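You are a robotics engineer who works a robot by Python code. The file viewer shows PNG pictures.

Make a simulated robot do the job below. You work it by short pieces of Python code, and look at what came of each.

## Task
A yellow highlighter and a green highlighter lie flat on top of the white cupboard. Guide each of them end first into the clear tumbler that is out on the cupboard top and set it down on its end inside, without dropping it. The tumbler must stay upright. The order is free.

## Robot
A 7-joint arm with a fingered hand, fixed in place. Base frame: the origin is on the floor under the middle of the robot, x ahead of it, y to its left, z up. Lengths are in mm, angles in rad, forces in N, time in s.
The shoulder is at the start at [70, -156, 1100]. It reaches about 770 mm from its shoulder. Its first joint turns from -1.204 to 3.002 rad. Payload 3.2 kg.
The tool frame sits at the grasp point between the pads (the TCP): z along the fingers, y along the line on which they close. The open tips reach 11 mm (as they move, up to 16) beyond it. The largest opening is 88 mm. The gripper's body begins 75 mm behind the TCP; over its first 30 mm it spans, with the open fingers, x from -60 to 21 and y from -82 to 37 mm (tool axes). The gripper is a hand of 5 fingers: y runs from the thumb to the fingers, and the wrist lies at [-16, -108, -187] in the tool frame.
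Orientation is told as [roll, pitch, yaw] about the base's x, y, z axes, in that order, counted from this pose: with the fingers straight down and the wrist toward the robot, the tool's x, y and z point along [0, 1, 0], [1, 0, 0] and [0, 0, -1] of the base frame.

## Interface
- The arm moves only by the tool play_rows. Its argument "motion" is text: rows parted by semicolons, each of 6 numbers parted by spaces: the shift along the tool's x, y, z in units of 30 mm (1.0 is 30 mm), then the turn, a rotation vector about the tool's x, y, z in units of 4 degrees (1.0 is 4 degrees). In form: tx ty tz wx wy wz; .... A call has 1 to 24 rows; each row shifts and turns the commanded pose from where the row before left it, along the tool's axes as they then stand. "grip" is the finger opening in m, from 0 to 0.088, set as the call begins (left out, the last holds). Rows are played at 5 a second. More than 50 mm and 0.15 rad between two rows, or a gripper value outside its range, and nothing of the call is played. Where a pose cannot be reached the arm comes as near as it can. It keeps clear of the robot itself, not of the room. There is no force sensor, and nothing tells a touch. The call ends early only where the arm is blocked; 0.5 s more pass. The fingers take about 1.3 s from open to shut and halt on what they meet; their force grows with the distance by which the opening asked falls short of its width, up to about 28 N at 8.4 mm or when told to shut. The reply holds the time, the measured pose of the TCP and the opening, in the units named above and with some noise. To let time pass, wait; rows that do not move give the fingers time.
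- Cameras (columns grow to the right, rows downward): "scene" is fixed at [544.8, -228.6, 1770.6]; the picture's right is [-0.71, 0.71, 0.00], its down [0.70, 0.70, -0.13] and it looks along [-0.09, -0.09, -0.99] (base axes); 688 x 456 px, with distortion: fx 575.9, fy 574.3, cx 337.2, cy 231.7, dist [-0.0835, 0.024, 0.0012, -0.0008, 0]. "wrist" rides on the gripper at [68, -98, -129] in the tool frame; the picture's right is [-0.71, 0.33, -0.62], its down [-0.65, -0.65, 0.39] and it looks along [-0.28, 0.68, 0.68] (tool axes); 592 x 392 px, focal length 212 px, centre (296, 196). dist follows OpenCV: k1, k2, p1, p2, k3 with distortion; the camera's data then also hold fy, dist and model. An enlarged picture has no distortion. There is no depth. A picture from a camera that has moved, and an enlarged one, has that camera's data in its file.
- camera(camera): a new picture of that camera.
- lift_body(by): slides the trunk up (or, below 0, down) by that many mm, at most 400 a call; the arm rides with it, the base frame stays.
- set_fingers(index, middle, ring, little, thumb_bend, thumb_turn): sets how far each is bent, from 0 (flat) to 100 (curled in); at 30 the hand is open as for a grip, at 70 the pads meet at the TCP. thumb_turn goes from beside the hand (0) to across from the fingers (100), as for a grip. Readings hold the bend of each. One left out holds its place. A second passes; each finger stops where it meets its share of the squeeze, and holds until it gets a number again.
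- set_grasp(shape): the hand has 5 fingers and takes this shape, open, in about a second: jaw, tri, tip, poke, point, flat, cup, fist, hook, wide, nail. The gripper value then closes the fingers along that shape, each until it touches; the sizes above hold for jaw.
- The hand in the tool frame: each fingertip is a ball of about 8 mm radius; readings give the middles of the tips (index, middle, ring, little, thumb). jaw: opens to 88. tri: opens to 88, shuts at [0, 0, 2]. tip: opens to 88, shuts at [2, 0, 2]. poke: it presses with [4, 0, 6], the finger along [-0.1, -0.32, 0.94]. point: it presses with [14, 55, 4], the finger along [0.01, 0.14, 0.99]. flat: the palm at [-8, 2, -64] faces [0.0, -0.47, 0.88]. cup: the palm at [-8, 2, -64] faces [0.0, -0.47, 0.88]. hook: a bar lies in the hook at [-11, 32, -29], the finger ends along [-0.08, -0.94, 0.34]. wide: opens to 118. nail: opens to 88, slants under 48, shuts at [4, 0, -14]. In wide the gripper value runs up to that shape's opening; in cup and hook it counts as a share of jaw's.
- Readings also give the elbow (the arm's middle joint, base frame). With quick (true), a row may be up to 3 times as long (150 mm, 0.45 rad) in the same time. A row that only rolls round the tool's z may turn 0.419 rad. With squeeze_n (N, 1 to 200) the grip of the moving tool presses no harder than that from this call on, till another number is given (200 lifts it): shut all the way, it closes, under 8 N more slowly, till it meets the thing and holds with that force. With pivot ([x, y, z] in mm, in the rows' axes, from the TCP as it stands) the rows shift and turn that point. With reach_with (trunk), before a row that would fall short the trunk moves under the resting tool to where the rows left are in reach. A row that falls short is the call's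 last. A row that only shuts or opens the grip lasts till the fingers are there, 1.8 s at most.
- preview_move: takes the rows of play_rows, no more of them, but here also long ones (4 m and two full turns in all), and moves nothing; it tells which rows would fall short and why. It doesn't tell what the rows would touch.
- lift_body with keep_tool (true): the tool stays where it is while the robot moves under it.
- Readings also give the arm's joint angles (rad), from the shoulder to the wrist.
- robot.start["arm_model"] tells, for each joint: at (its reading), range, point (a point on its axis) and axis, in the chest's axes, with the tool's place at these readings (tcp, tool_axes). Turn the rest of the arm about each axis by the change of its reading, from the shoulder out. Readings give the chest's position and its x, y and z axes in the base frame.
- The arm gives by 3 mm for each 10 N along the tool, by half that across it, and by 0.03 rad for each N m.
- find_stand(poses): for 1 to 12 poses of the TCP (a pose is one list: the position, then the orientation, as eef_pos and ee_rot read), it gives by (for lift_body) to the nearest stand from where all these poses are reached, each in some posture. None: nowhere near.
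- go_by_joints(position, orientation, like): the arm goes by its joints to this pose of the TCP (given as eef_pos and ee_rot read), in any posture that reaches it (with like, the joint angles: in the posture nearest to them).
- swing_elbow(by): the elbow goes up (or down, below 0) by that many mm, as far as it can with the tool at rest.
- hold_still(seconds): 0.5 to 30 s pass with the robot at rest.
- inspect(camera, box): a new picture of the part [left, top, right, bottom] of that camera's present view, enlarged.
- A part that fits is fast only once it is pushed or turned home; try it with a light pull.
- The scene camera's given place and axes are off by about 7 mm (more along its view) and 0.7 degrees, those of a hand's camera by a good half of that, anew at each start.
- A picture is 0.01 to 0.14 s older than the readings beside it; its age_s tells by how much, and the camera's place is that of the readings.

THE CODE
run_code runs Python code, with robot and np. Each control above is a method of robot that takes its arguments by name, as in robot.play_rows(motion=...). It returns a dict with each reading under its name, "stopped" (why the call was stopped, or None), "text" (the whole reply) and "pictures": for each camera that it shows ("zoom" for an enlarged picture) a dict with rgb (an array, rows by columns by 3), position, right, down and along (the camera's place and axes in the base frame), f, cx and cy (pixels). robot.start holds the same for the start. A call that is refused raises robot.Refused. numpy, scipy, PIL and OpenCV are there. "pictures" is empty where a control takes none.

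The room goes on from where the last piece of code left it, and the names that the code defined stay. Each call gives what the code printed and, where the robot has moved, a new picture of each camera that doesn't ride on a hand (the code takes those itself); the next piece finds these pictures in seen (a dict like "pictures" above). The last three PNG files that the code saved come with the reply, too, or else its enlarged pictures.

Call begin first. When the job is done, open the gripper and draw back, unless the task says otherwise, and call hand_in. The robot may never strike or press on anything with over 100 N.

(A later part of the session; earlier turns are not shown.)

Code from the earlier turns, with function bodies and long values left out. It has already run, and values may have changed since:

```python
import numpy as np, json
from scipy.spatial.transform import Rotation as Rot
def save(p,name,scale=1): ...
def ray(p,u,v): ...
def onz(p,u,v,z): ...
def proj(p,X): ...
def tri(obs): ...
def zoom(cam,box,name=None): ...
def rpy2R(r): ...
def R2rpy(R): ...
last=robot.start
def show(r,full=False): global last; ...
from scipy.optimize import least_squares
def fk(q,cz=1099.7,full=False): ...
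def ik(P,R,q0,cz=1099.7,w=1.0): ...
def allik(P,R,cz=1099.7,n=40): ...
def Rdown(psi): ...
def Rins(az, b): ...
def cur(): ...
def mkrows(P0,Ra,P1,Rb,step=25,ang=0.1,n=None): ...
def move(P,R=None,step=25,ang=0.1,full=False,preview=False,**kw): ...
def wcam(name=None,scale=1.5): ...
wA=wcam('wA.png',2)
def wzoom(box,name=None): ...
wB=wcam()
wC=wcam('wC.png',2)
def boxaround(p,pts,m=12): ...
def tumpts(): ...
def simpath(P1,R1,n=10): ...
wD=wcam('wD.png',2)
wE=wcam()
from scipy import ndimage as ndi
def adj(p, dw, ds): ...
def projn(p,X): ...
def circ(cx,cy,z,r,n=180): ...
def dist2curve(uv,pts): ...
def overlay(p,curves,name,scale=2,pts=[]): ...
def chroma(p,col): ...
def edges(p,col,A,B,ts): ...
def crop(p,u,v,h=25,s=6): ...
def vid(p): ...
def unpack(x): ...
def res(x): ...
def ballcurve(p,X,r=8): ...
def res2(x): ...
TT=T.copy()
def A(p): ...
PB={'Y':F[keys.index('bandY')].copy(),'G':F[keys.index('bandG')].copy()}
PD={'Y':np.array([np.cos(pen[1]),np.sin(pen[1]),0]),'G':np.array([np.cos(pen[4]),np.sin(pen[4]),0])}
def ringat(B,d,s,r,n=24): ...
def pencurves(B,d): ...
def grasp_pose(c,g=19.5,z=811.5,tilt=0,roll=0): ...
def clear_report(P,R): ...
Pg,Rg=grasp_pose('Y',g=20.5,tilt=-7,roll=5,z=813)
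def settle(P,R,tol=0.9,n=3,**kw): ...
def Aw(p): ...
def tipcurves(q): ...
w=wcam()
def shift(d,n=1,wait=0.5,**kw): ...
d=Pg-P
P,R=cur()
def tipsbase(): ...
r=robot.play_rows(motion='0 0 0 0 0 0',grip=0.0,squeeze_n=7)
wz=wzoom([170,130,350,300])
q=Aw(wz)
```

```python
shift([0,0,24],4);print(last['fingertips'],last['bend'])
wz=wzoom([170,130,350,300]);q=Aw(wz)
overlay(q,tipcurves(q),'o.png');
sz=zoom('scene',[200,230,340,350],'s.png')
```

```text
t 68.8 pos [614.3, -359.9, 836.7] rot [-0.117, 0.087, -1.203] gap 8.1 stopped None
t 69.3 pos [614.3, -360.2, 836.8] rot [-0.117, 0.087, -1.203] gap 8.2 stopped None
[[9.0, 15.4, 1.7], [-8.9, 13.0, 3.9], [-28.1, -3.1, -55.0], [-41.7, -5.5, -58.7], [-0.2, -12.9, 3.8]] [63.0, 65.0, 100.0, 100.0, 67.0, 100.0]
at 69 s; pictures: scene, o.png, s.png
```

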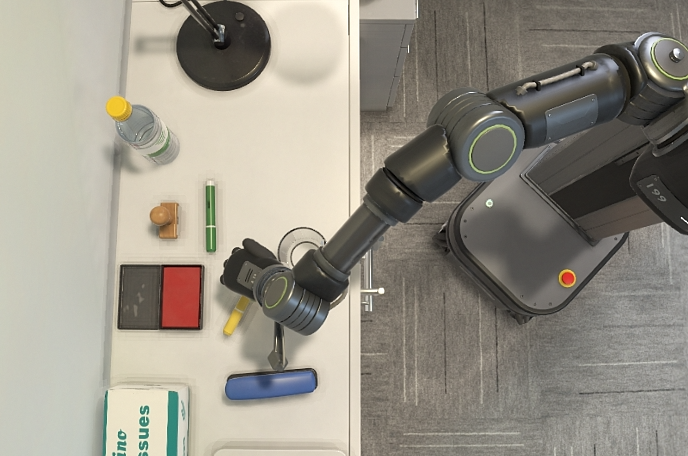

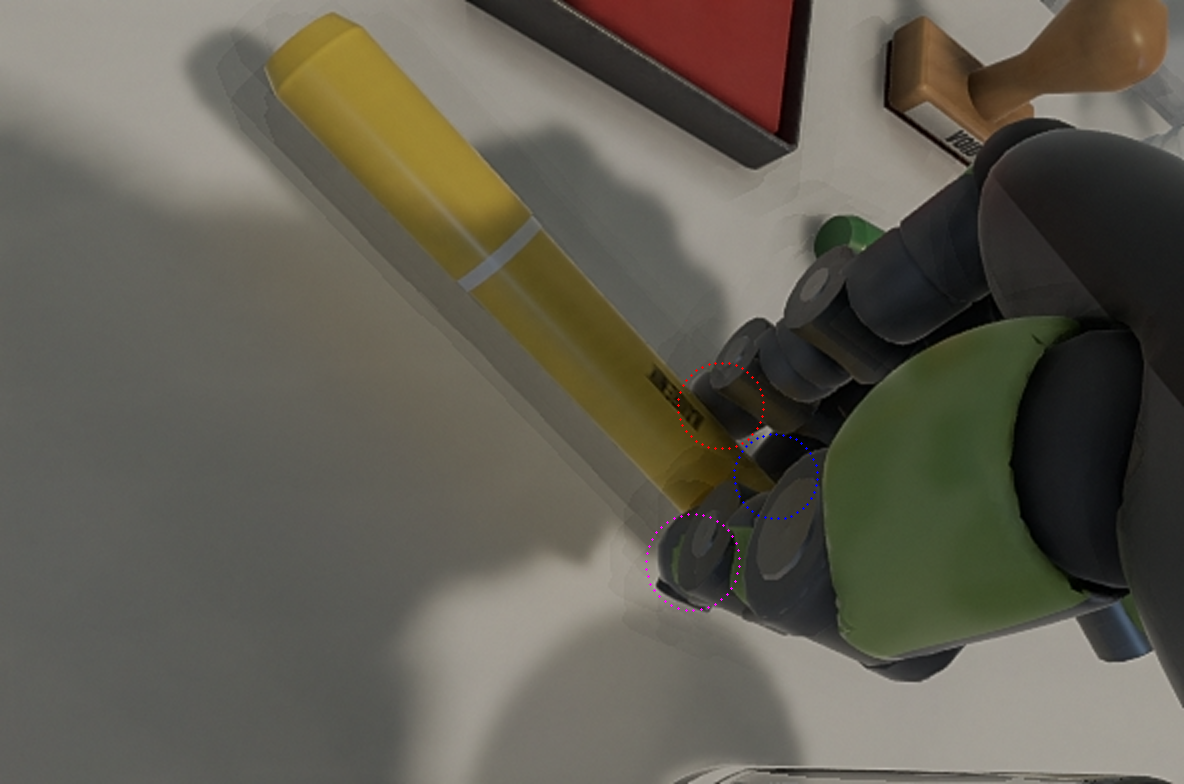

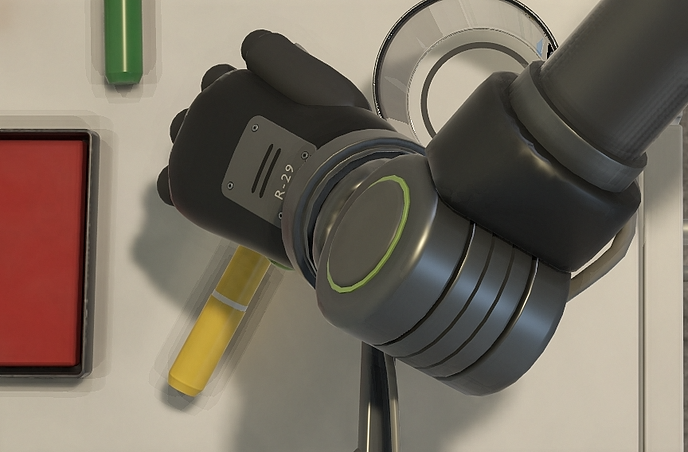

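```python
L=[]
for p in (wA,wB,wC,wD,wE,w,wz):
    P,R=p['tool'];c=R.T@(p['position']-P);Rc=R.T@np.c_[p['right'],p['down'],p['along']]
    L.append((c,Rc));print(c.round(1),Rc.T.round(3).tolist())
r=robot.camera(camera='wrist');print([k for k in r])
```

```text
[  69.5  -97.4 -129.9] [[-0.708, 0.332, -0.624], [-0.648, -0.656, 0.387], [-0.281, 0.678, 0.679]]
[  67.9  -99.  -127.7] [[-0.708, 0.329, -0.625], [-0.648, -0.654, 0.39], [-0.281, 0.681, 0.677]]
[  68.2  -97.8 -129.6] [[-0.707, 0.332, -0.624], [-0.65, -0.654, 0.388], [-0.28, 0.68, 0.678]]
[  67.1  -98.8 -127.5] [[-0.708, 0.33, -0.624], [-0.648, -0.653, 0.391], [-0.279, 0.681, 0.677]]
[  68.5  -98.7 -130.6] [[-0.708, 0.331, -0.624], [-0.649, -0.654, 0.389], [-0.28, 0.68, 0.678]]
[  66.4  -97.6 -129.2] [[-0.708, 0.33, -0.625], [-0.649, -0.654, 0.39], [-0.279, 0.681, 0.677]]
[  67.4  -95.9 -129.7] [[-0.705, 0.331, -0.627], [-0.65, -0.654, 0.386], [-0.282, 0.68, 0.677]]
['stopped', 'text', 'taken', 'pictures']
at 69 s; pictures: none, as the robot has not moved
```

```python
CT=np.mean([l[0] for l in L],0);U,_,Vt=np.linalg.svd(np.mean([l[1] for l in L],0));RCT=U@Vt
def toolcam(p):
    Rc=np.c_[p['right'],p['down'],p['along']];U,_,Vt=np.linalg.svd(Rc);R=U@Vt@RCT.T
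    return np.array(p['position'])-R@CT,R
def tipcurves2(p):
    q=Aw(p);P,R=toolcam(p);return [ballcurve(q,P+R@np.array(last['fingertips'][i])) for i in (0,1,4)]
P,R=cur()
move(P+[0,0,80],R,step=12)
move([590,-355,1020],R,step=15,full=True);show(robot.hold_still(seconds=0.5))
wz=wzoom([170,130,350,300])
overlay(Aw(wz),tipcurves2(wz),'o.png');
sz=zoom('scene',[180,230,340,370],'s.png')
```

```text
t 71.1 pos [615.1, -362.3, 916.4] rot [-0.117, 0.087, -1.203] gap 8.8 stopped None
  err [ 0.8 -2.1 -0.4] [0. 0. 0.]
t 73.2 pos [588.2, -353.5, 1019.1] rot [-0.117, 0.087, -1.203] gap 9.2 stopped None
 bend [63.0, 65.0, 100.0, 100.0, 67.0, 100.0] 
 tips [[9.0, 15.4, 1.7], [-8.6, 12.5, 3.2], [-28.0, -1.5, -56.0], [-42.7, -5.0, -60.1], [-0.2, -12.9, 3.8]] 
 q [2.224, 0.585, 0.7, 0.949, 1.695, 1.51, -1.843] elbow [254.0, -276.9, 1207.6] chest [0.0, -1.4, 1090.7]
  err [-1.8  1.5 -0.9] [0. 0. 0.]
t 73.7 pos [588.3, -353.2, 1018.8] rot [-0.117, 0.087, -1.203] gap 9.2 stopped None
at 74 s; pictures: scene, o.png, s.png
```

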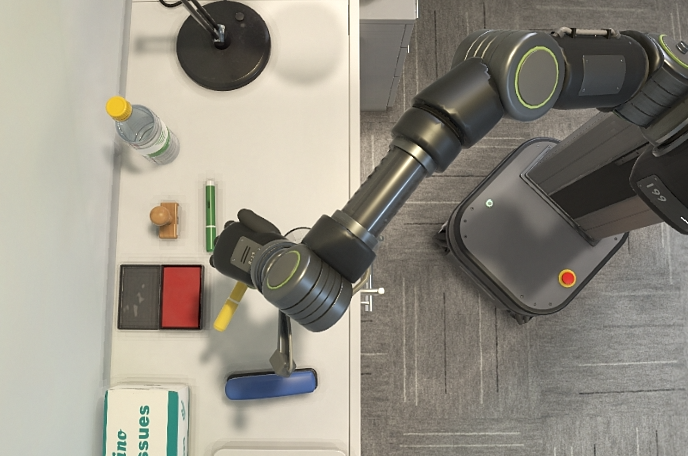

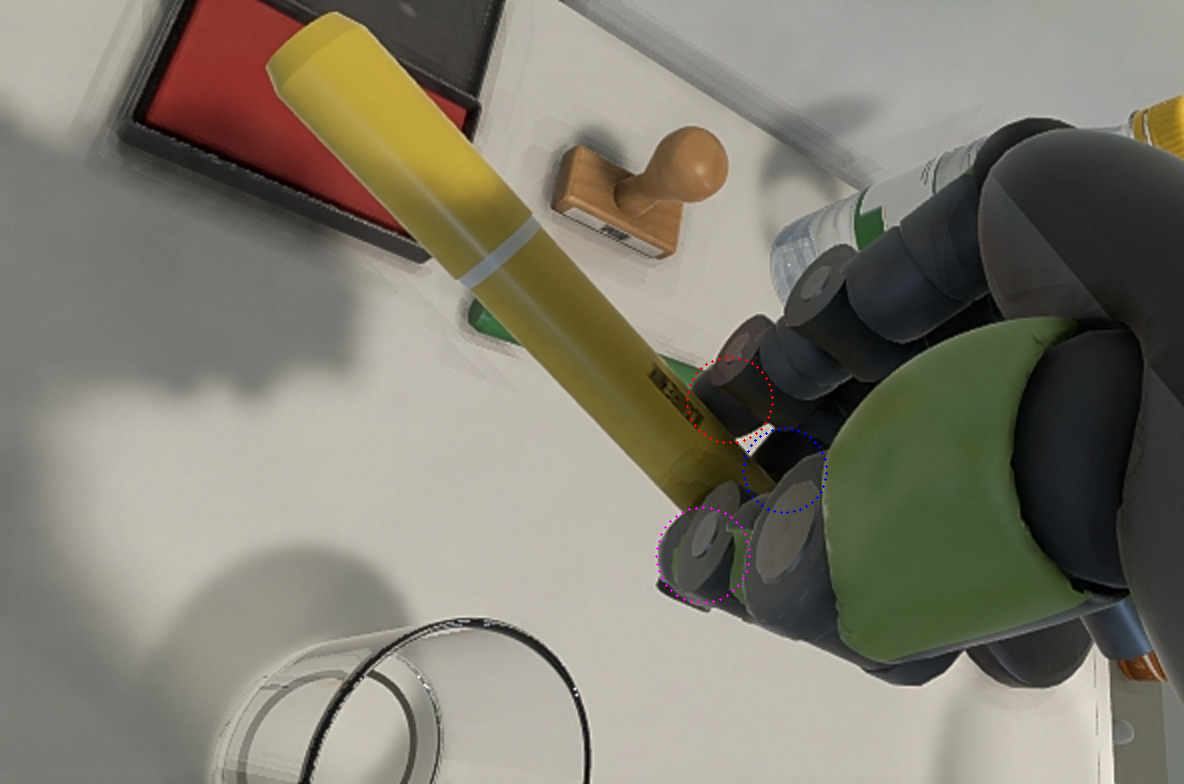

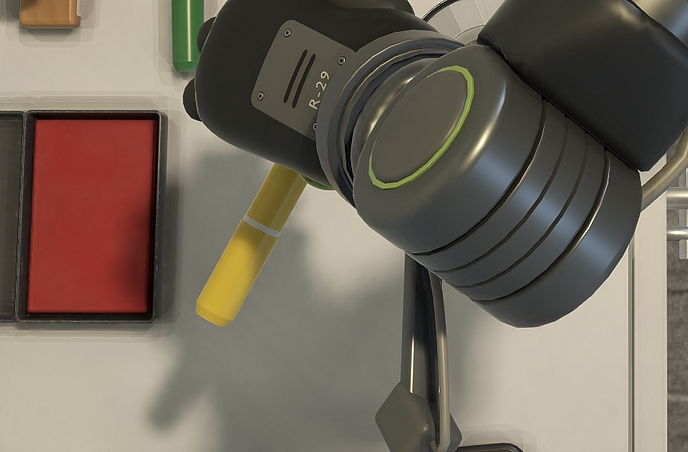

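```python
P,R=toolcam(wz)
Bw,e1=tri([(Aw(wz),249,126.5),(Aw(sz),262,226)]);Ew,e2=tri([(Aw(wz),149,19),(Aw(sz),211,317)])
print('band',R.T@(Bw-P),e1,'end',R.T@(Ew-P),e2,np.linalg.norm(Ew-Bw))
show(robot.lift_body(by=90,keep_tool=True),True)
Pt=np.array([535,-333,1025.]);Rt=Rins(-35,12)
simpath(Pt,Rt,6)
move(Pt,Rt,preview=True)
```

```text
band [59.123  2.304 -3.208] [0.3, 0.3] end [101.266   5.694  -7.054] [0.8, 0.8] 42.45341406945808
t 75.7 pos [588.3, -353.2, 1017.6] rot [-0.122, 0.085, -1.204] gap 7.9 stopped None
 bend [63.0, 64.0, 100.0, 100.0, 67.0, 100.0] 
 tips [[9.0, 15.4, 1.7], [-10.2, 13.3, 4.7], [-28.0, -1.5, -56.0], [-42.7, -5.0, -60.1], [-0.2, -14.0, 2.5]] 
 q [2.135, 0.613, 0.611, 1.073, 1.689, 1.337, -1.696] elbow [263.9, -285.1, 1271.8] chest [1.6, -2.5, 1178.1]
[ 2.27  0.64  0.49  1.4   1.4   1.22 -1.69] 0.0 elb [ 244. -292. 1293.] wr [ 523. -229. 1189.] cam [ 586. -202. 1113.] pen [ 662. -287.  988.]
[ 2.4   0.66  0.36  1.69  1.07  1.14 -1.67] 0.0 elb [ 226. -299. 1309.] wr [ 475. -211. 1159.] cam [ 529. -185. 1076.] pen [ 631. -271.  971.]
[ 2.5   0.68  0.2   1.92  0.68  1.08 -1.65] 0.0 elb [ 209. -307. 1319.] wr [ 426. -213. 1129.] cam [ 472. -193. 1039.] pen [ 597. -268.  953.]
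[ 2.6   0.71  0.    2.08  0.24  1.03 -1.64] 0.0 elb [ 192. -315. 1326.] wr [ 381. -235. 1102.] cam [ 421. -225. 1008.] pen [ 565. -276.  936.]
[ 2.68  0.71 -0.22  2.15 -0.26  0.96 -1.6 ] 0.0 elb [ 176. -321. 1332.] wr [ 347. -272. 1085.] cam [ 383. -274.  989.] pen [ 538. -296.  924.]
[ 2.72  0.66 -0.41  2.13 -0.78  0.93 -1.49] 0.0 elb [ 171. -316. 1341.] wr [ 326. -318. 1080.] cam [ 364. -333.  985.] pen [ 519. -322.  919.]
every row is in reach
fingertips at the last pose, as now bent (base frame): [[546.0, -322.0, 1018.0], [549.0, -328.0, 1035.0], [497.0, -306.0, 1066.0], [494.0, -309.0, 1081.0], [530.0, -346.0, 1026.0]]
at 76 s; pictures: scene
```

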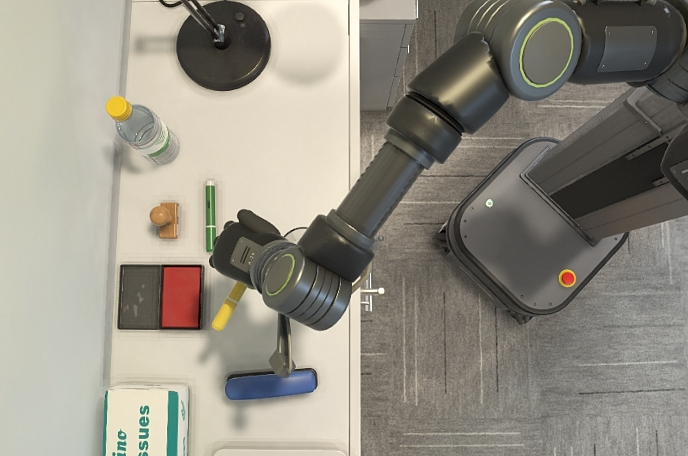

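```python
move(Pt,Rt,ang=0.07,full=True);show(robot.hold_still(seconds=0.6))
w=wcam('w.png',2)
wz=wzoom([170,130,350,300])
overlay(Aw(wz),tipcurves2(wz),'o.png');
sz=zoom('scene',[250,190,370,300],'s.png')
```

```text
t 83.6 pos [535.6, -331.9, 1027.8] rot [-1.364, -0.003, 0.962] gap 8.5 stopped None
 bend [63.0, 65.0, 100.0, 100.0, 67.0, 100.0] 
 tips [[9.0, 15.4, 1.7], [-10.2, 13.3, 4.7], [-28.0, -1.5, -56.0], [-42.7, -5.0, -60.1], [-0.4, -13.4, 2.6]] 
 q [2.742, 0.686, -0.412, 2.14, -0.775, 0.92, -1.518] elbow [163.2, -324.6, 1341.7] chest [0.1, -2.3, 1179.2]
  err [0.6 1.1 2.8] [ 0.05 -0.22  0.12]
t 84.2 pos [533.5, -334.3, 1025.7] rot [-1.364, -0.001, 0.959] gap 8.5 stopped None
at 84 s; pictures: scene, w.png, o.png, s.png
```

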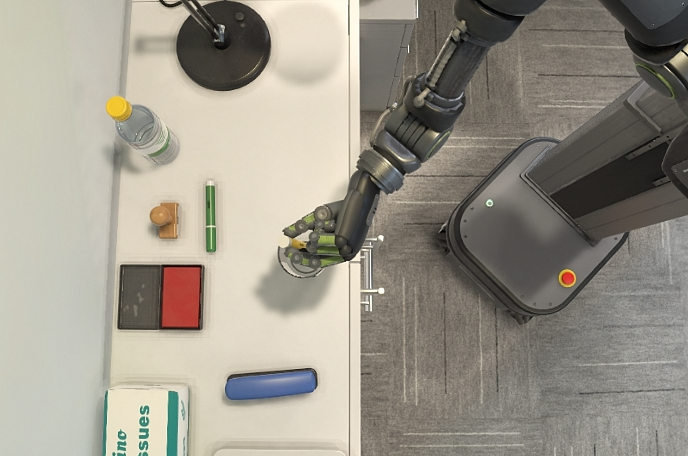

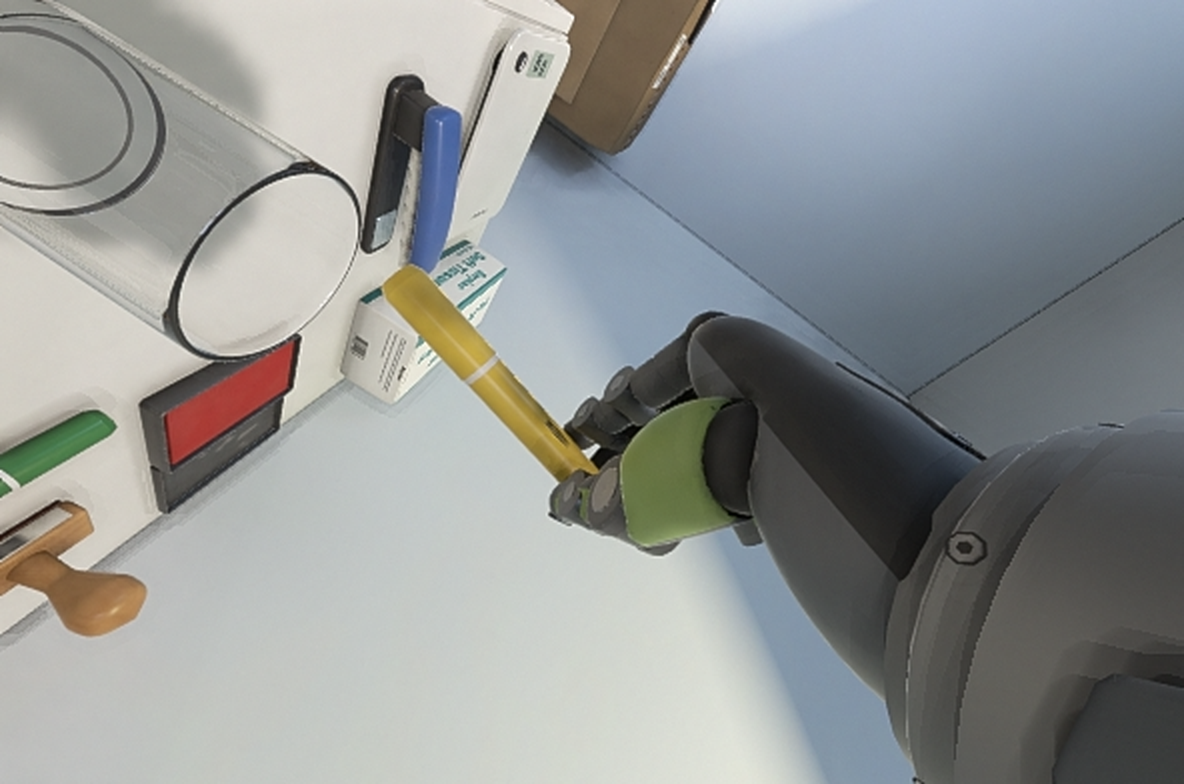

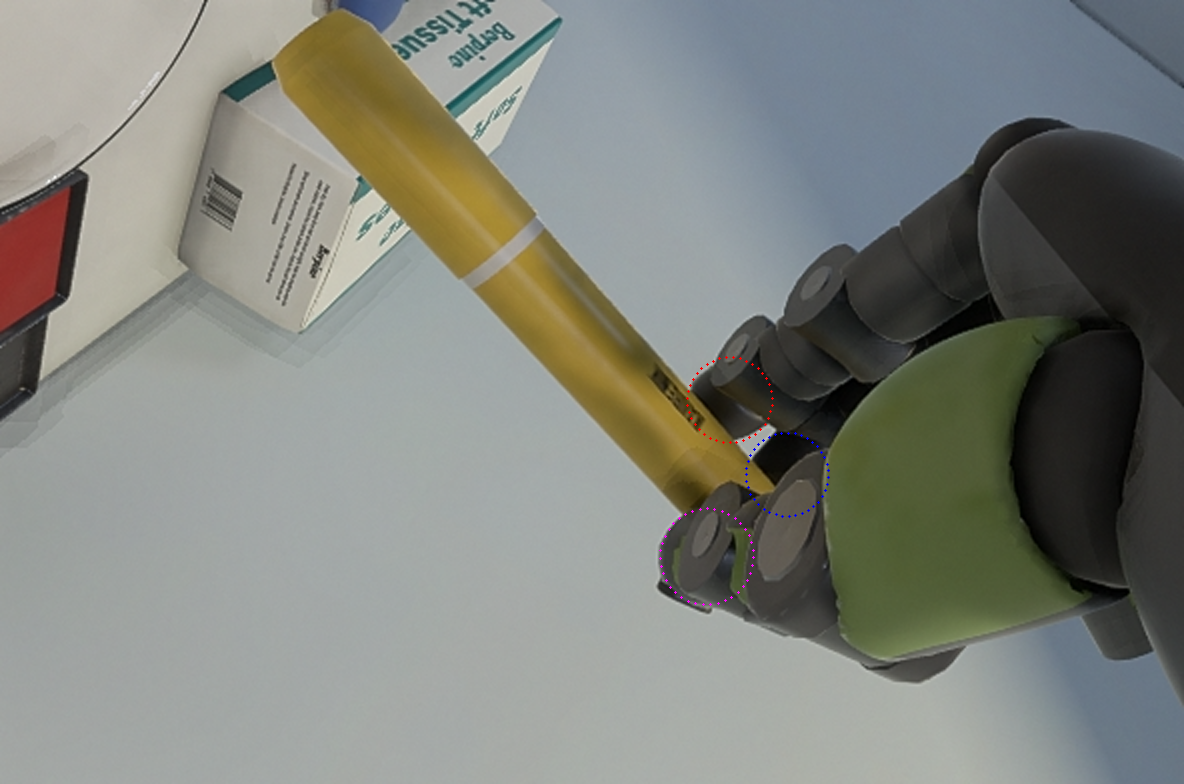

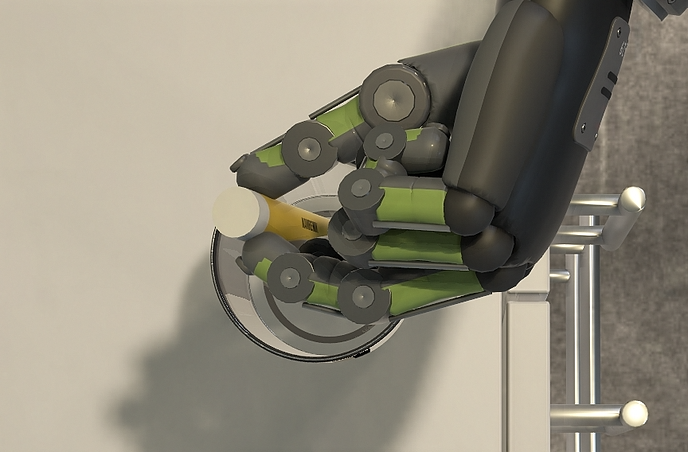

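```python
def fitpen(wz,band,end,sz=None,top=None,prior=None):
    P,R=toolcam(wz)
    def f(x):
        B=x[:3];d=np.array([1,x[3],x[4]]);d/=np.linalg.norm(d)
        o=list((projn(Aw(wz),P+R@B)[0]-band)/1.0)+list((projn(Aw(wz),P+R@(B+43*d))[0]-end)/1.5)
        if sz is not None: o+=list((projn(Aw(sz),P+R@(B-79*d))[0]-top)/3)
        o+=list((B-prior[0])/1.5)+list((d-prior[1])[1:]/0.03)
        return np.array(o)
    s_=least_squares(f,np.r_[prior[0],prior[1][1:]]);d=np.array([1,s_.x[3],s_.x[4]]);d/=np.linalg.norm(d)
    print('res',s_.fun.round(1));return s_.x[:3],d
Bt,dt=fitpen(wz,(251,126.5),(152,18),sz,(236,212),(np.array([59.1,2.3,-3.2]),np.array([0.993,0.06,-0.1])))
print(Bt,dt,'foot',Bt+43.5*dt,'top',Bt-79*dt)
def uvec(az): return np.array([np.cos(np.radians(az)),np.sin(np.radians(az)),0])
def inspose(foot,az,tilt,haz=None):
    # tool pose that puts the pen's foot centre at foot, top leaning to az by tilt
    R=Rins(az if haz is None else haz,tilt-6)
    want=-(uvec(az)*np.sin(np.radians(tilt))+np.array([0,0,np.cos(np.radians(tilt))]))
    have=R@dt;ax=np.cross(have,want);R=Rot.from_rotvec(ax/np.linalg.norm(ax)*np.arcsin(np.linalg.norm(ax))).as_matrix()@R
    return np.array(foot)-R@(Bt+43.5*dt),R
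def rimdist(X): return np.hypot(np.hypot(X[0]-TT[0],X[1]-TT[1])-39,X[2]-891)-1
HP={'index':([9,15.4,1.7],8),'index_open':([9,20,2.5],8),'iDIP':([10,25,-11],11),'iPIP':([11,33,-30],12),'iMCP':([13,32,-70],13),'thumb':([0,-13.5,3],8),'thumb_open':([0,-19,3],8),'tDIP':([0,-25,-14],12),'tMCP':([2,-33,-45],16),'tbase':([10,-35,-70],18)}
def report(P,R):
    print(' TCP',P.round(1),{k:round(float(rimdist(P+R@c)-r),1) for k,(c,r) in HP.items()})
    pts=[P+R@(Bt+s*dt) for s in np.arange(-79,44,1.)]
    print(' pen to rim',round(min(rimdist(X) for X in pts)-8,1),'foot',(pts[-1]-[TT[0],TT[1],0]).round(1),'cam',(P+R@CT).round())
C0=np.array([TT[0],TT[1],0]);AZ=-35
for back,tilt in ((10,18),(17,24),(17,27),(20,29)):
    print(back,tilt);report(*inspose(C0-back*uvec(AZ)+[0,0,812],AZ,tilt))
P,R=toolcam(wz);report(P,R)
```

```text
res [ 0.1 -0.1 -0.2  0.1  0.1 -0.3 -0.2  0.6  0.1 -0.1 -0.8]
[58.849  3.223 -3.014] [ 0.991  0.056 -0.124] foot [101.944   5.671  -8.409] top [-19.414  -1.223   6.786]
10 18
 TCP [ 545.4 -340.2  910.7] {'index': 9.9, 'index_open': 6.5, 'iDIP': 5.7, 'iPIP': 0.3, 'iMCP': 15.8, 'thumb': 15.5, 'thumb_open': 13.9, 'tDIP': 14.3, 'tMCP': 11.2, 'tbase': 16.0}
 pen to rim 13.2 foot [ -8.1   5.6 812.5] cam [ 374. -345.  874.]
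17 24
 TCP [ 548.  -342.   907.3] {'index': 6.9, 'index_open': 3.5, 'iDIP': 4.2, 'iPIP': 0.6, 'iMCP': 16.4, 'thumb': 10.9, 'thumb_open': 9.4, 'tDIP': 12.1, 'tMCP': 12.1, 'tbase': 16.8}
 pen to rim 10.0 foot [-13.8   9.6 812.5] cam [ 374. -345.  885.]
17 27
 TCP [ 552.  -344.8  905.2] {'index': 2.7, 'index_open': -0.4, 'iDIP': 2.1, 'iPIP': 0.7, 'iMCP': 14.9, 'thumb': 6.6, 'thumb_open': 5.8, 'tDIP': 9.9, 'tMCP': 12.3, 'tbase': 15.7}
 pen to rim 5.0 foot [-13.7   9.6 812.4] cam [ 377. -347.  890.]
20 29
 TCP [ 552.2 -345.   903.6] {'index': 2.4, 'index_open': -0.8, 'iDIP': 1.6, 'iPIP': 0.4, 'iMCP': 15.4, 'thumb': 5.1, 'thumb_open': 4.2, 'tDIP': 8.8, 'tMCP': 12.2, 'tbase': 16.1}
 pen to rim 4.3 foot [-16.2  11.3 812.4] cam [ 377. -347.  894.]
 TCP [ 534.1 -332.6 1025.7] {'index': 118.7, 'index_open': 117.8, 'iDIP': 115.9, 'iPIP': 117.3, 'iMCP': 127.1, 'thumb': 127.1, 'thumb_open': 126.3, 'tDIP': 125.0, 'tMCP': 125.6, 'tbase': 124.9}
 pen to rim 30.4 foot [-17.4  19.1 928.2] cam [ 363. -332.  986.]
at 84 s; pictures: none, as the robot has not moved
```

```python
P,R=toolcam(wz)
def tray(p,u,v,P,R):
    o,d=ray(Aw(p),u,v);return R.T@(o-P),R.T@d
for nm,uv in (('mDIP',(290,277)),('mPIP',(363,296)),('tDIP',(309,149)),('tMCP',(395,99))):
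    o,d=tray(sz,*uv,P,R);x={'m':-18,'t':-10}[nm[0]];print(nm,(o+d*(x-o[0])/d[0]).round(1))
for nm,uv,xs in (('iDIP',(737,347),(15,17,19)),('iPIP',(817,284),(15,17,19,21)),('iknuckle edge',(985,170),(18,21,24)),('tDIP',(706,533),(7,9,11)),('tMCP',(786,528),(10,13,16))):
    o,d=tray(wz,uv[0]/2,uv[1]/2,P,R);print(nm,[(o+d*(x-o[0])/d[0]).round(1) for x in xs])
for back,tilt,haz in ((17,25,-15),(17,25,-5),(20,27,-10)):
    print(back,tilt,haz);report(*inspose(C0-back*uvec(AZ)+[0,0,812],AZ,tilt,haz))
```

```text
mDIP [-18.   22.1  -6.4]
mPIP [-18.   32.2 -28.3]
tDIP [-10.  -17.2 -17.1]
tMCP [-10.  -27.2 -47.1]
iDIP [array([15. , 21.2, -4.3]), array([17. , 16.8, -9.1]), array([ 19. ,  12.4, -13.9])]
iPIP [array([ 15. ,  27.1, -24.1]), array([ 17. ,  22.5, -28.2]), array([ 19. ,  17.9, -32.3]), array([ 21. ,  13.2, -36.3])]
iknuckle edge [array([ 18. ,  24.1, -65.2]), array([ 21. ,  16.9, -69.3]), array([ 24. ,   9.8, -73.3])]
tDIP [array([  7. , -17.1,  -8.5]), array([  9. , -19.7, -12.6]), array([ 11. , -22.3, -16.6])]
tMCP [array([ 10. , -26.2, -35.9]), array([ 13. , -29.9, -40.9]), array([ 16. , -33.5, -45.9])]
17 25 -15
 TCP [ 548.7 -344.1  906.5] {'index': 10.0, 'index_open': 7.5, 'iDIP': 10.9, 'iPIP': 7.0, 'iMCP': 16.2, 'thumb': 6.2, 'thumb_open': 4.5, 'tDIP': 5.2, 'tMCP': 8.3, 'tbase': 16.3}
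 pen to rim 8.4 foot [-13.8   9.6 812.5] cam [ 384. -393.  871.]
17 25 -5
 TCP [ 548.5 -344.8  906.4] {'index': 12.3, 'index_open': 10.4, 'iDIP': 14.6, 'iPIP': 9.5, 'iMCP': 16.2, 'thumb': 4.8, 'thumb_open': 3.0, 'tDIP': 2.6, 'tMCP': 7.2, 'tbase': 16.9}
 pen to rim 8.4 foot [-13.8   9.6 812.5] cam [ 393. -414.  861.]
20 27 -10
 TCP [ 548.8 -344.6  905. ] {'index': 10.6, 'index_open': 8.3, 'iDIP': 12.3, 'iPIP': 8.4, 'iMCP': 16.9, 'thumb': 4.0, 'thumb_open': 2.0, 'tDIP': 2.6, 'tMCP': 7.3, 'tbase': 16.6}
 pen to rim 7.7 foot [-16.2  11.3 812.4] cam [ 387. -402.  869.]
at 84 s; pictures: none, as the robot has not moved
```

```python
HP.update({'iDIP':([8,22,-6],9.5),'iPIP':([8,29,-25],10.5),'tDIP':([0,-18,-14],11.5),'tMCP':([0,-28,-44],17)})
HAZ=-26
def look(name='w.png',box=None):
    w=wcam()
    if box is not None: w=wzoom(box)
    P,R=toolcam(w);B=P+R@Bt;d=R@dt
    overlay(Aw(w),[ringat(B,d,0,8.3),ringat(B,d,43.5,6.3),circ(*TT,n=60),circ(TT[0],TT[1],809.5,32,60)],name)
    report(P,R);return w
P1,R1=inspose(C0-6*uvec(AZ)+[0,0,910],AZ,18,HAZ)
move(P1,R1,step=10,ang=0.05)
w=look('w1.png')
P1,R1=inspose(C0-8*uvec(AZ)+[0,0,855],AZ,18,HAZ)
move(P1,R1,step=8,ang=0.05,full=True);show(robot.hold_still(seconds=0.5))
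w=look('w2.png')
```

```text
t 85.5 pos [549.4, -342.0, 1009.3] rot [-1.385, 0.008, 1.116] gap 8.5 stopped None
  err [1.1 1.  0.6] [-0.01 -0.01 -0.13]
 TCP [ 548.1 -341.1 1007.5] {'index': 99.2, 'index_open': 98.6, 'iDIP': 100.1, 'iPIP': 102.0, 'iMCP': 104.0, 'thumb': 107.6, 'thumb_open': 107.3, 'tDIP': 108.0, 'tMCP': 106.9, 'tbase': 103.2}
 pen to rim 27.6 foot [ -5.1   5.2 909.2] cam [ 380. -368.  966.]
t 87.3 pos [546.0, -342.8, 952.6] rot [-1.386, 0.01, 1.115] gap 8.5 stopped None
 bend [63.0, 65.0, 100.0, 100.0, 67.0, 100.0] 
 tips [[9.0, 15.4, 1.7], [-10.2, 13.3, 4.7], [-28.0, -1.5, -56.0], [-42.7, -5.0, -60.1], [-0.4, -13.4, 2.6]] 
 q [2.4, 0.876, -0.281, 1.864, -1.107, 0.988, -1.431] elbow [193.0, -352.9, 1270.5] chest [1.1, -3.0, 1178.3]
  err [-0.7 -0.9 -1.1] [-0.14 -0.01 -0.19]
t 87.8 pos [545.9, -342.7, 952.7] rot [-1.383, 0.008, 1.116] gap 8.5 stopped None
 TCP [ 545.  -342.4  952.7] {'index': 46.5, 'index_open': 45.3, 'iDIP': 47.4, 'iPIP': 48.3, 'iMCP': 51.1, 'thumb': 53.3, 'thumb_open': 52.8, 'tDIP': 53.9, 'tMCP': 52.2, 'tbase': 51.6}
 pen to rim 25.2 foot [ -8.3   4.  854.5] cam [ 376. -369.  911.]
at 88 s; pictures: scene, w1.png, w2.png
```

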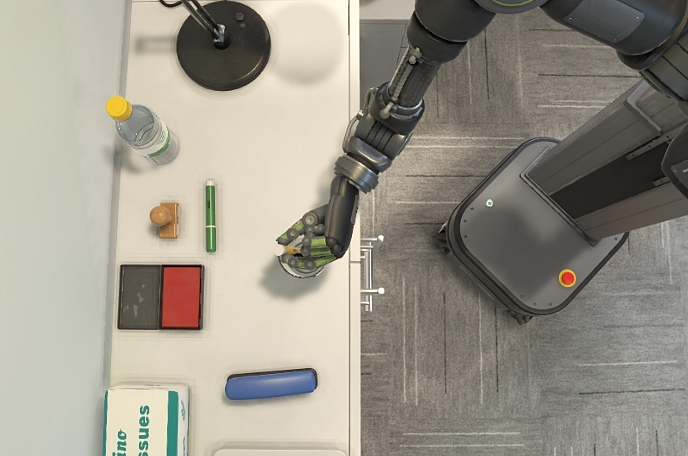

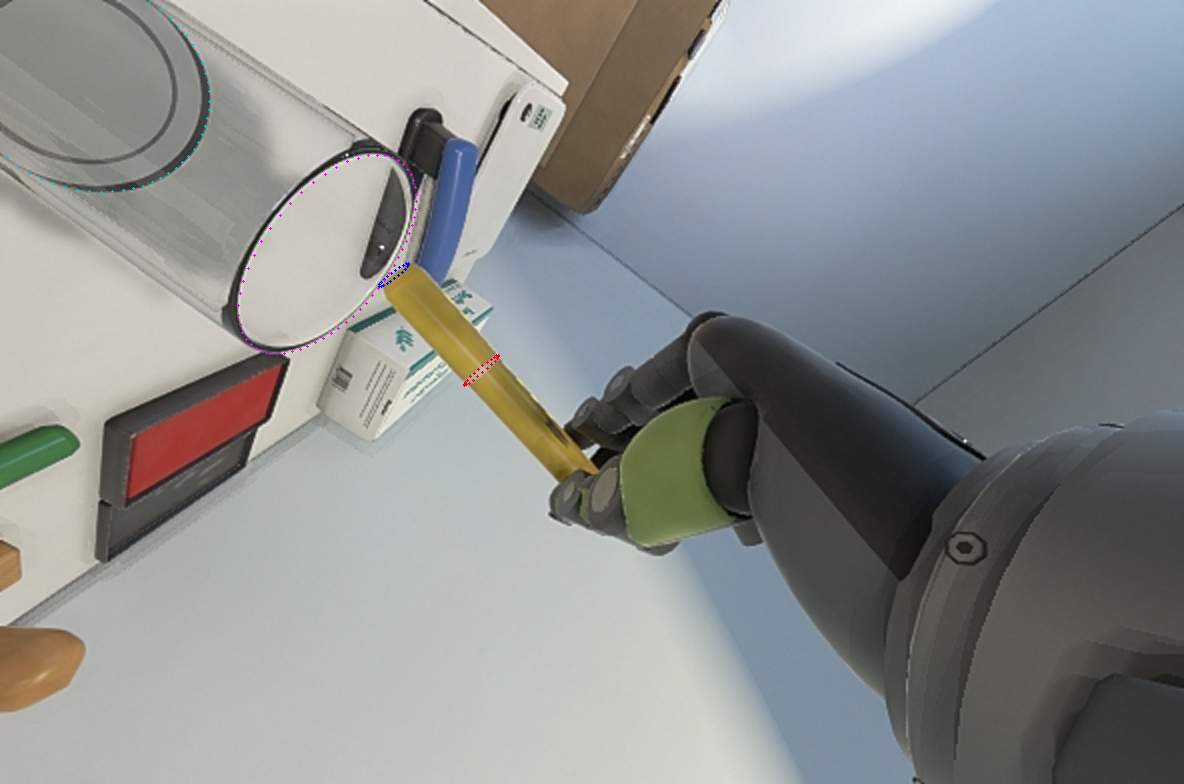

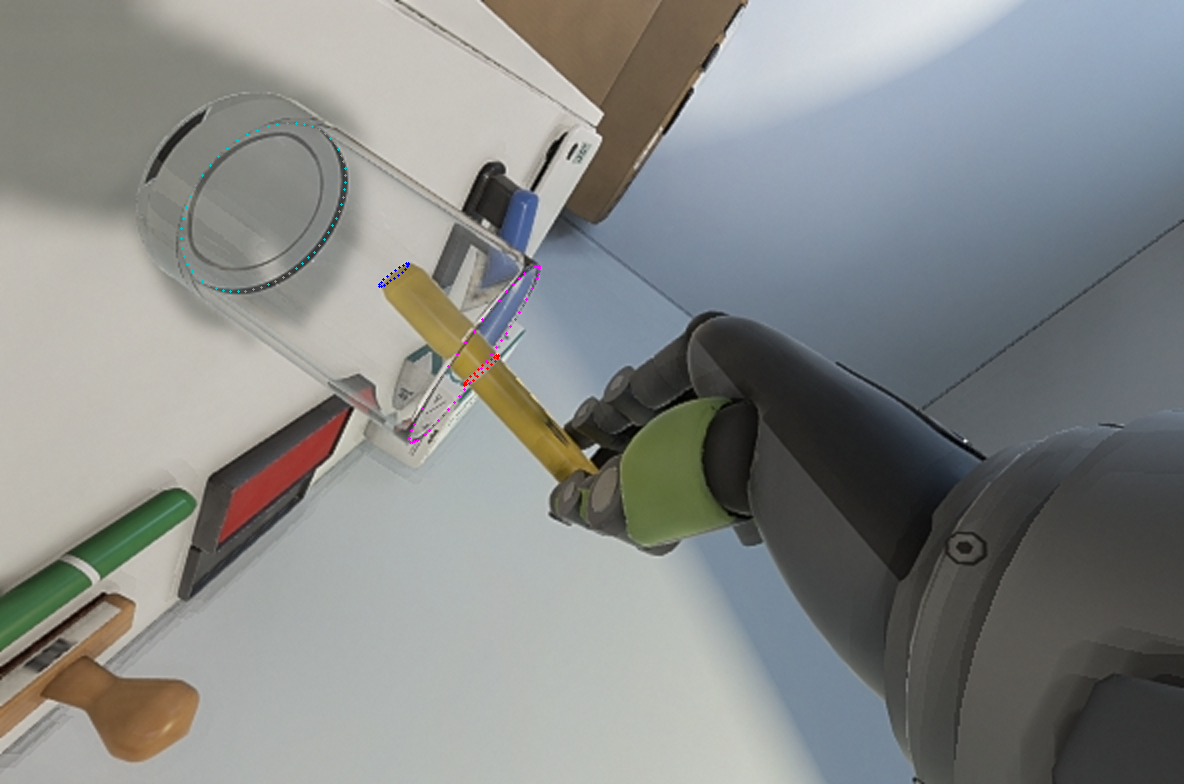

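```python
P1,R1=inspose(C0-16*uvec(AZ)+[0,0,822],AZ,26,HAZ);report(P1,R1)
move(P1,R1,step=5,ang=0.03,full=True);show(robot.hold_still(seconds=0.5))
BOX=[140,90,340,290]
w=look('w1.png',BOX)
sz=zoom('scene',[250,200,370,300]);overlay(Aw(sz),[circ(*TT,n=90)],'s.png',1.5);
```

```text
TCP [ 551.2 -345.   915.9] {'index': 11.6, 'index_open': 9.7, 'iDIP': 13.9, 'iPIP': 17.8, 'iMCP': 24.1, 'thumb': 15.6, 'thumb_open': 14.9, 'tDIP': 19.8, 'tMCP': 20.7, 'tbase': 23.7}
 pen to rim 10.2 foot [-12.9   9.1 822.4] cam [ 379. -368.  892.]
t 89.8 pos [551.6, -345.1, 915.5] rot [-1.249, -0.008, 1.12] gap 8.5 stopped None
 bend [63.0, 65.0, 100.0, 100.0, 67.0, 100.0] 
 tips [[9.0, 15.4, 1.7], [-10.2, 13.3, 4.7], [-28.0, -1.5, -56.0], [-42.7, -5.0, -60.1], [-0.4, -13.4, 2.6]] 
 q [2.276, 0.885, -0.192, 1.763, -1.148, 0.892, -1.288] elbow [203.3, -353.4, 1257.3] chest [-0.2, -2.4, 1178.9]
  err [ 0.4 -0.1 -0.4] [-0.19 -0.08  0.56]
t 90.3 pos [551.3, -345.0, 915.5] rot [-1.249, -0.006, 1.12] gap 8.5 stopped None
 TCP [ 551.4 -343.   916.9] {'index': 12.3, 'index_open': 10.4, 'iDIP': 14.2, 'iPIP': 17.7, 'iMCP': 25.3, 'thumb': 17.0, 'thumb_open': 16.3, 'tDIP': 21.6, 'tMCP': 21.8, 'tbase': 24.3}
 pen to rim 11.4 foot [-12.9  10.2 823.4] cam [ 379. -368.  893.]
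at 90 s; pictures: scene, w1.png, s.png
```

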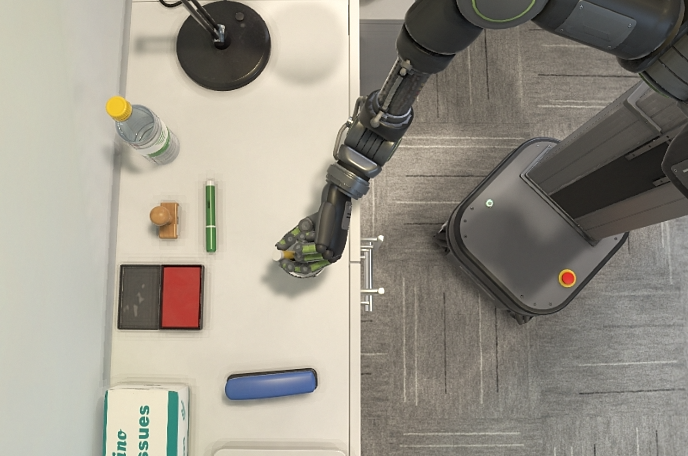

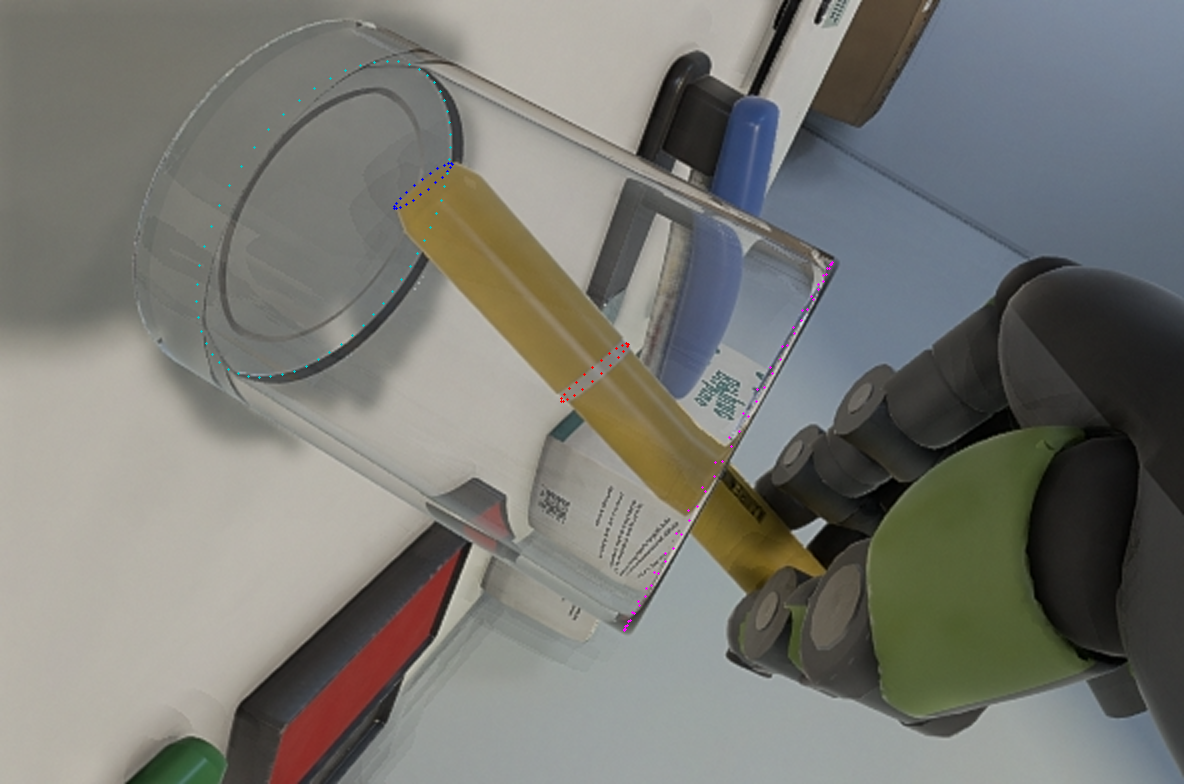

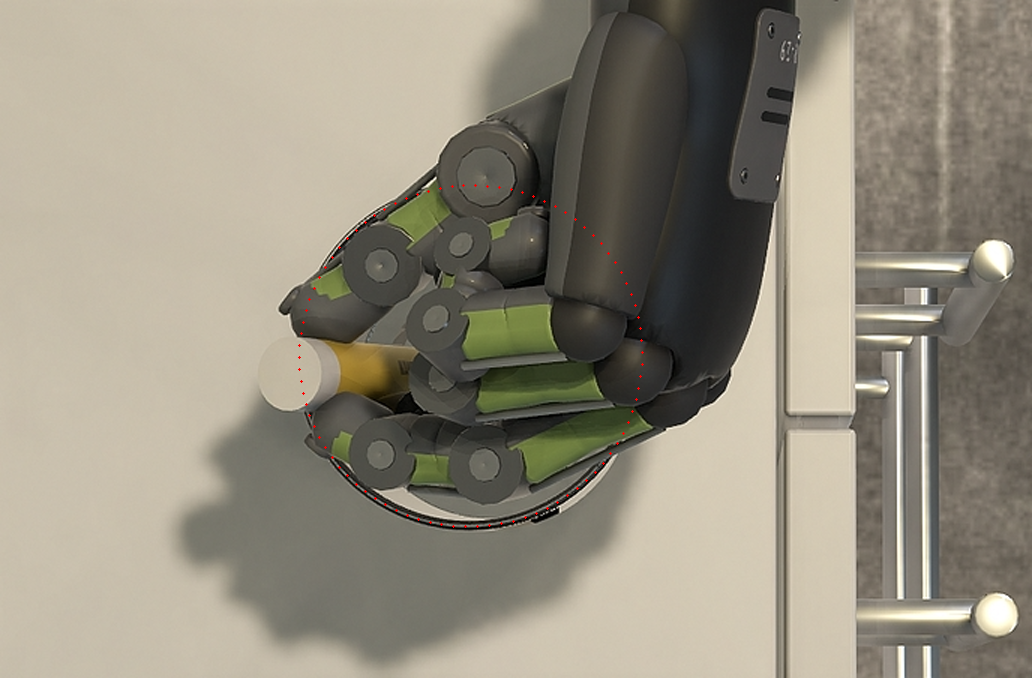

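```python
def track(p,col):
    # outline of the held pen, in pixels, measured against the model's projection
    P,R=toolcam(p);q=Aw(p);C=chroma(p,col)
    pr=lambda s:projn(q,P+R@(Bt+s*dt))[0]
    a,b=pr(0),pr(43.5);d=(b-a)/np.linalg.norm(b-a);n=np.array([-d[1],d[0]]);out=[]
    th=0.3 if col=='Y' else 0.14
    smp=lambda I,xy:ndi.map_coordinates(I,[xy[:,1]-0.5,xy[:,0]-0.5],order=1,mode='nearest')
    for s0 in (32,8):
        v=[]
        for s in np.arange(s0-3,s0+3.1,1.0):
            ss=np.arange(-35,35,0.1);m=smp(C,pr(s)+ss[:,None]*n)>th
            if m.any(): v.append((ss[m].min()+ss[m].max())/2)
        out.append(np.mean(v))
    ss=np.arange(-25,25,0.1);v=np.mean([smp(C,a+k*n+ss[:,None]*d) for k in (-4,-2,0,2,4)],0);wgt=np.maximum(0,th-v)
    out.append((ss*wgt).sum()/max(wgt.sum(),1e-9))
    return np.round(out,2),(P+R@(Bt+43.5*dt)-C0).round(1)
print(track(w,'Y'))
for i in range(4):
    shift([0,0,-2.2],1);w=wzoom(BOX);print('  ',track(w,'Y'))
w=look('w1.png',BOX)
```

```text
(array([ 0.41,  0.11, -1.24]), array([-13.1,  10.4, 822.9]))
t 90.8 pos [550.6, -343.7, 914.5] rot [-1.249, -0.006, 1.12] gap 8.5 stopped None
t 91.3 pos [550.5, -343.7, 914.6] rot [-1.249, -0.006, 1.12] gap 8.0 stopped None
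   (array([ 0.31,  0.03, -1.35]), array([-14. ,   9.5, 820.4]))
t 91.9 pos [551.2, -343.0, 912.0] rot [-1.249, -0.006, 1.12] gap 8.0 stopped None
t 92.4 pos [551.2, -343.0, 912.0] rot [-1.249, -0.006, 1.12] gap 8.4 stopped None
   (array([-8.15, -6.25, -0.53]), array([-14.3,  10.1, 817.8]))
t 92.9 pos [548.7, -343.5, 910.5] rot [-1.249, -0.006, 1.12] gap 8.4 stopped None
t 93.4 pos [548.6, -343.4, 910.6] rot [-1.249, -0.006, 1.12] gap 8.4 stopped None
   (array([-7.96, -6.1 , -0.71]), array([-14.9,  10.8, 816.1]))
t 94.1 pos [549.6, -343.8, 909.7] rot [-1.251, -0.006, 1.12] gap 8.4 stopped None
t 94.6 pos [550.5, -344.4, 907.9] rot [-1.251, -0.008, 1.12] gap 8.9 stopped None
   (array([ 5.91,  3.57, -0.67]), array([-14.1,  10.7, 814.2]))
 TCP [ 550.4 -342.7  908.2] {'index': 7.1, 'index_open': 4.3, 'iDIP': 8.3, 'iPIP': 10.2, 'iMCP': 18.0, 'thumb': 9.3, 'thumb_open': 8.0, 'tDIP': 14.4, 'tMCP': 13.1, 'tbase': 17.4}
 pen to rim 8.5 foot [-13.9  10.5 814.6] cam [ 378. -368.  884.]
at 95 s; pictures: scene, w1.png
```

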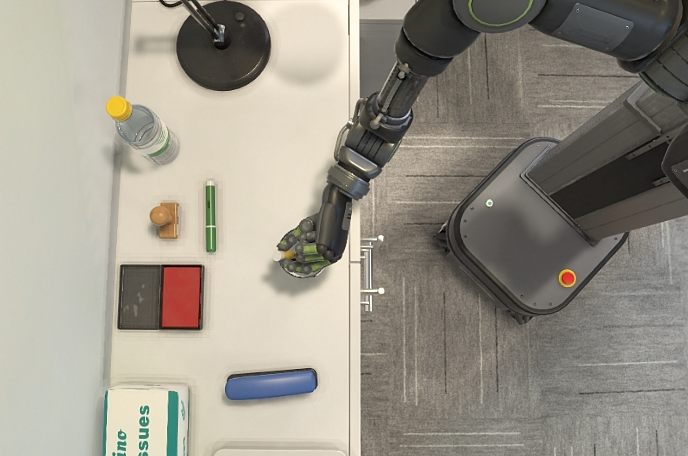

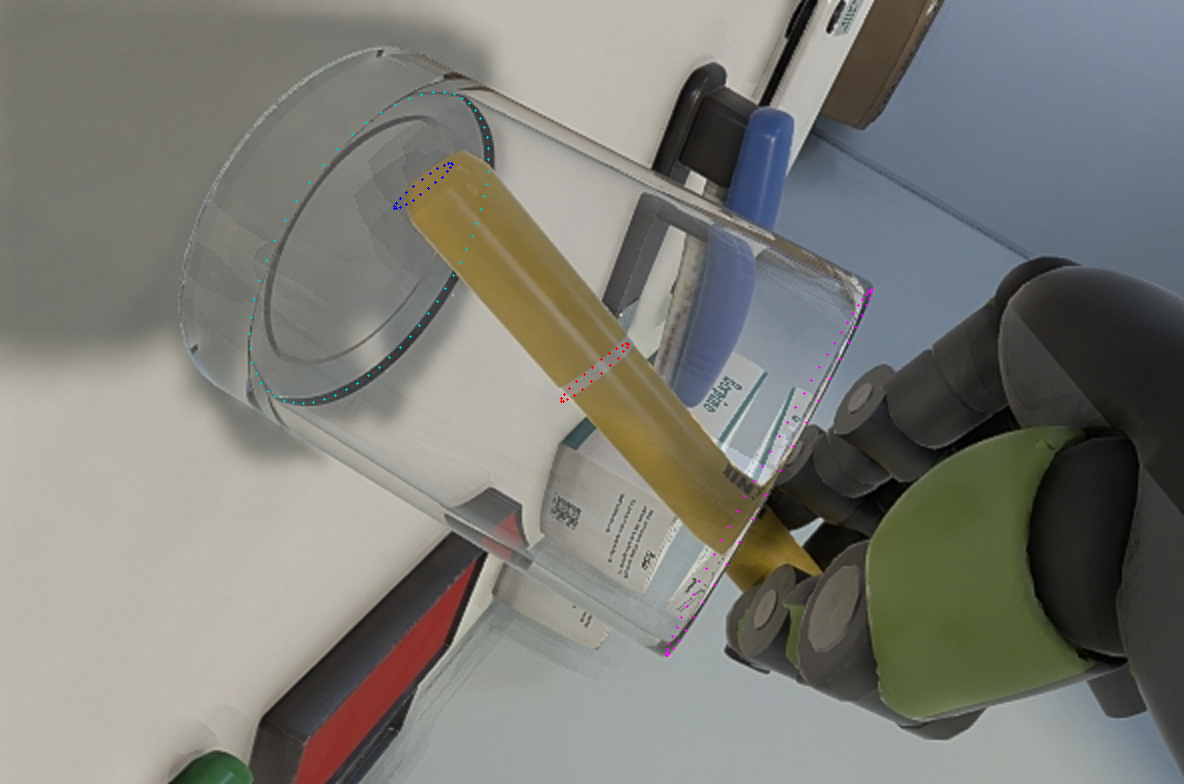

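```python
w=wzoom(BOX);print(track(w,'Y'))
wf=wzoom([150,105,250,185]);P,R=toolcam(wf)
overlay(Aw(wf),[circ(TT[0],TT[1],809.5,32,60)],'w1.png');
sz=zoom('scene',[250,200,370,300]);overlay(Aw(sz),[circ(*TT,n=90),ringat(P+R@Bt,R@dt,-79,7.5)],'s.png',1.5);
print(last['fingertips'],last['finger_gap'])
```

```text
(array([ 5.91,  3.6 , -0.67]), array([-14.1,  10.7, 814.2]))
[[9.0, 15.4, 1.7], [-8.5, 13.4, 3.5], [-28.0, -1.5, -56.0], [-42.7, -5.0, -60.1], [0.1, -12.5, 2.7]] 8.9
at 95 s; pictures: w1.png, s.png
```

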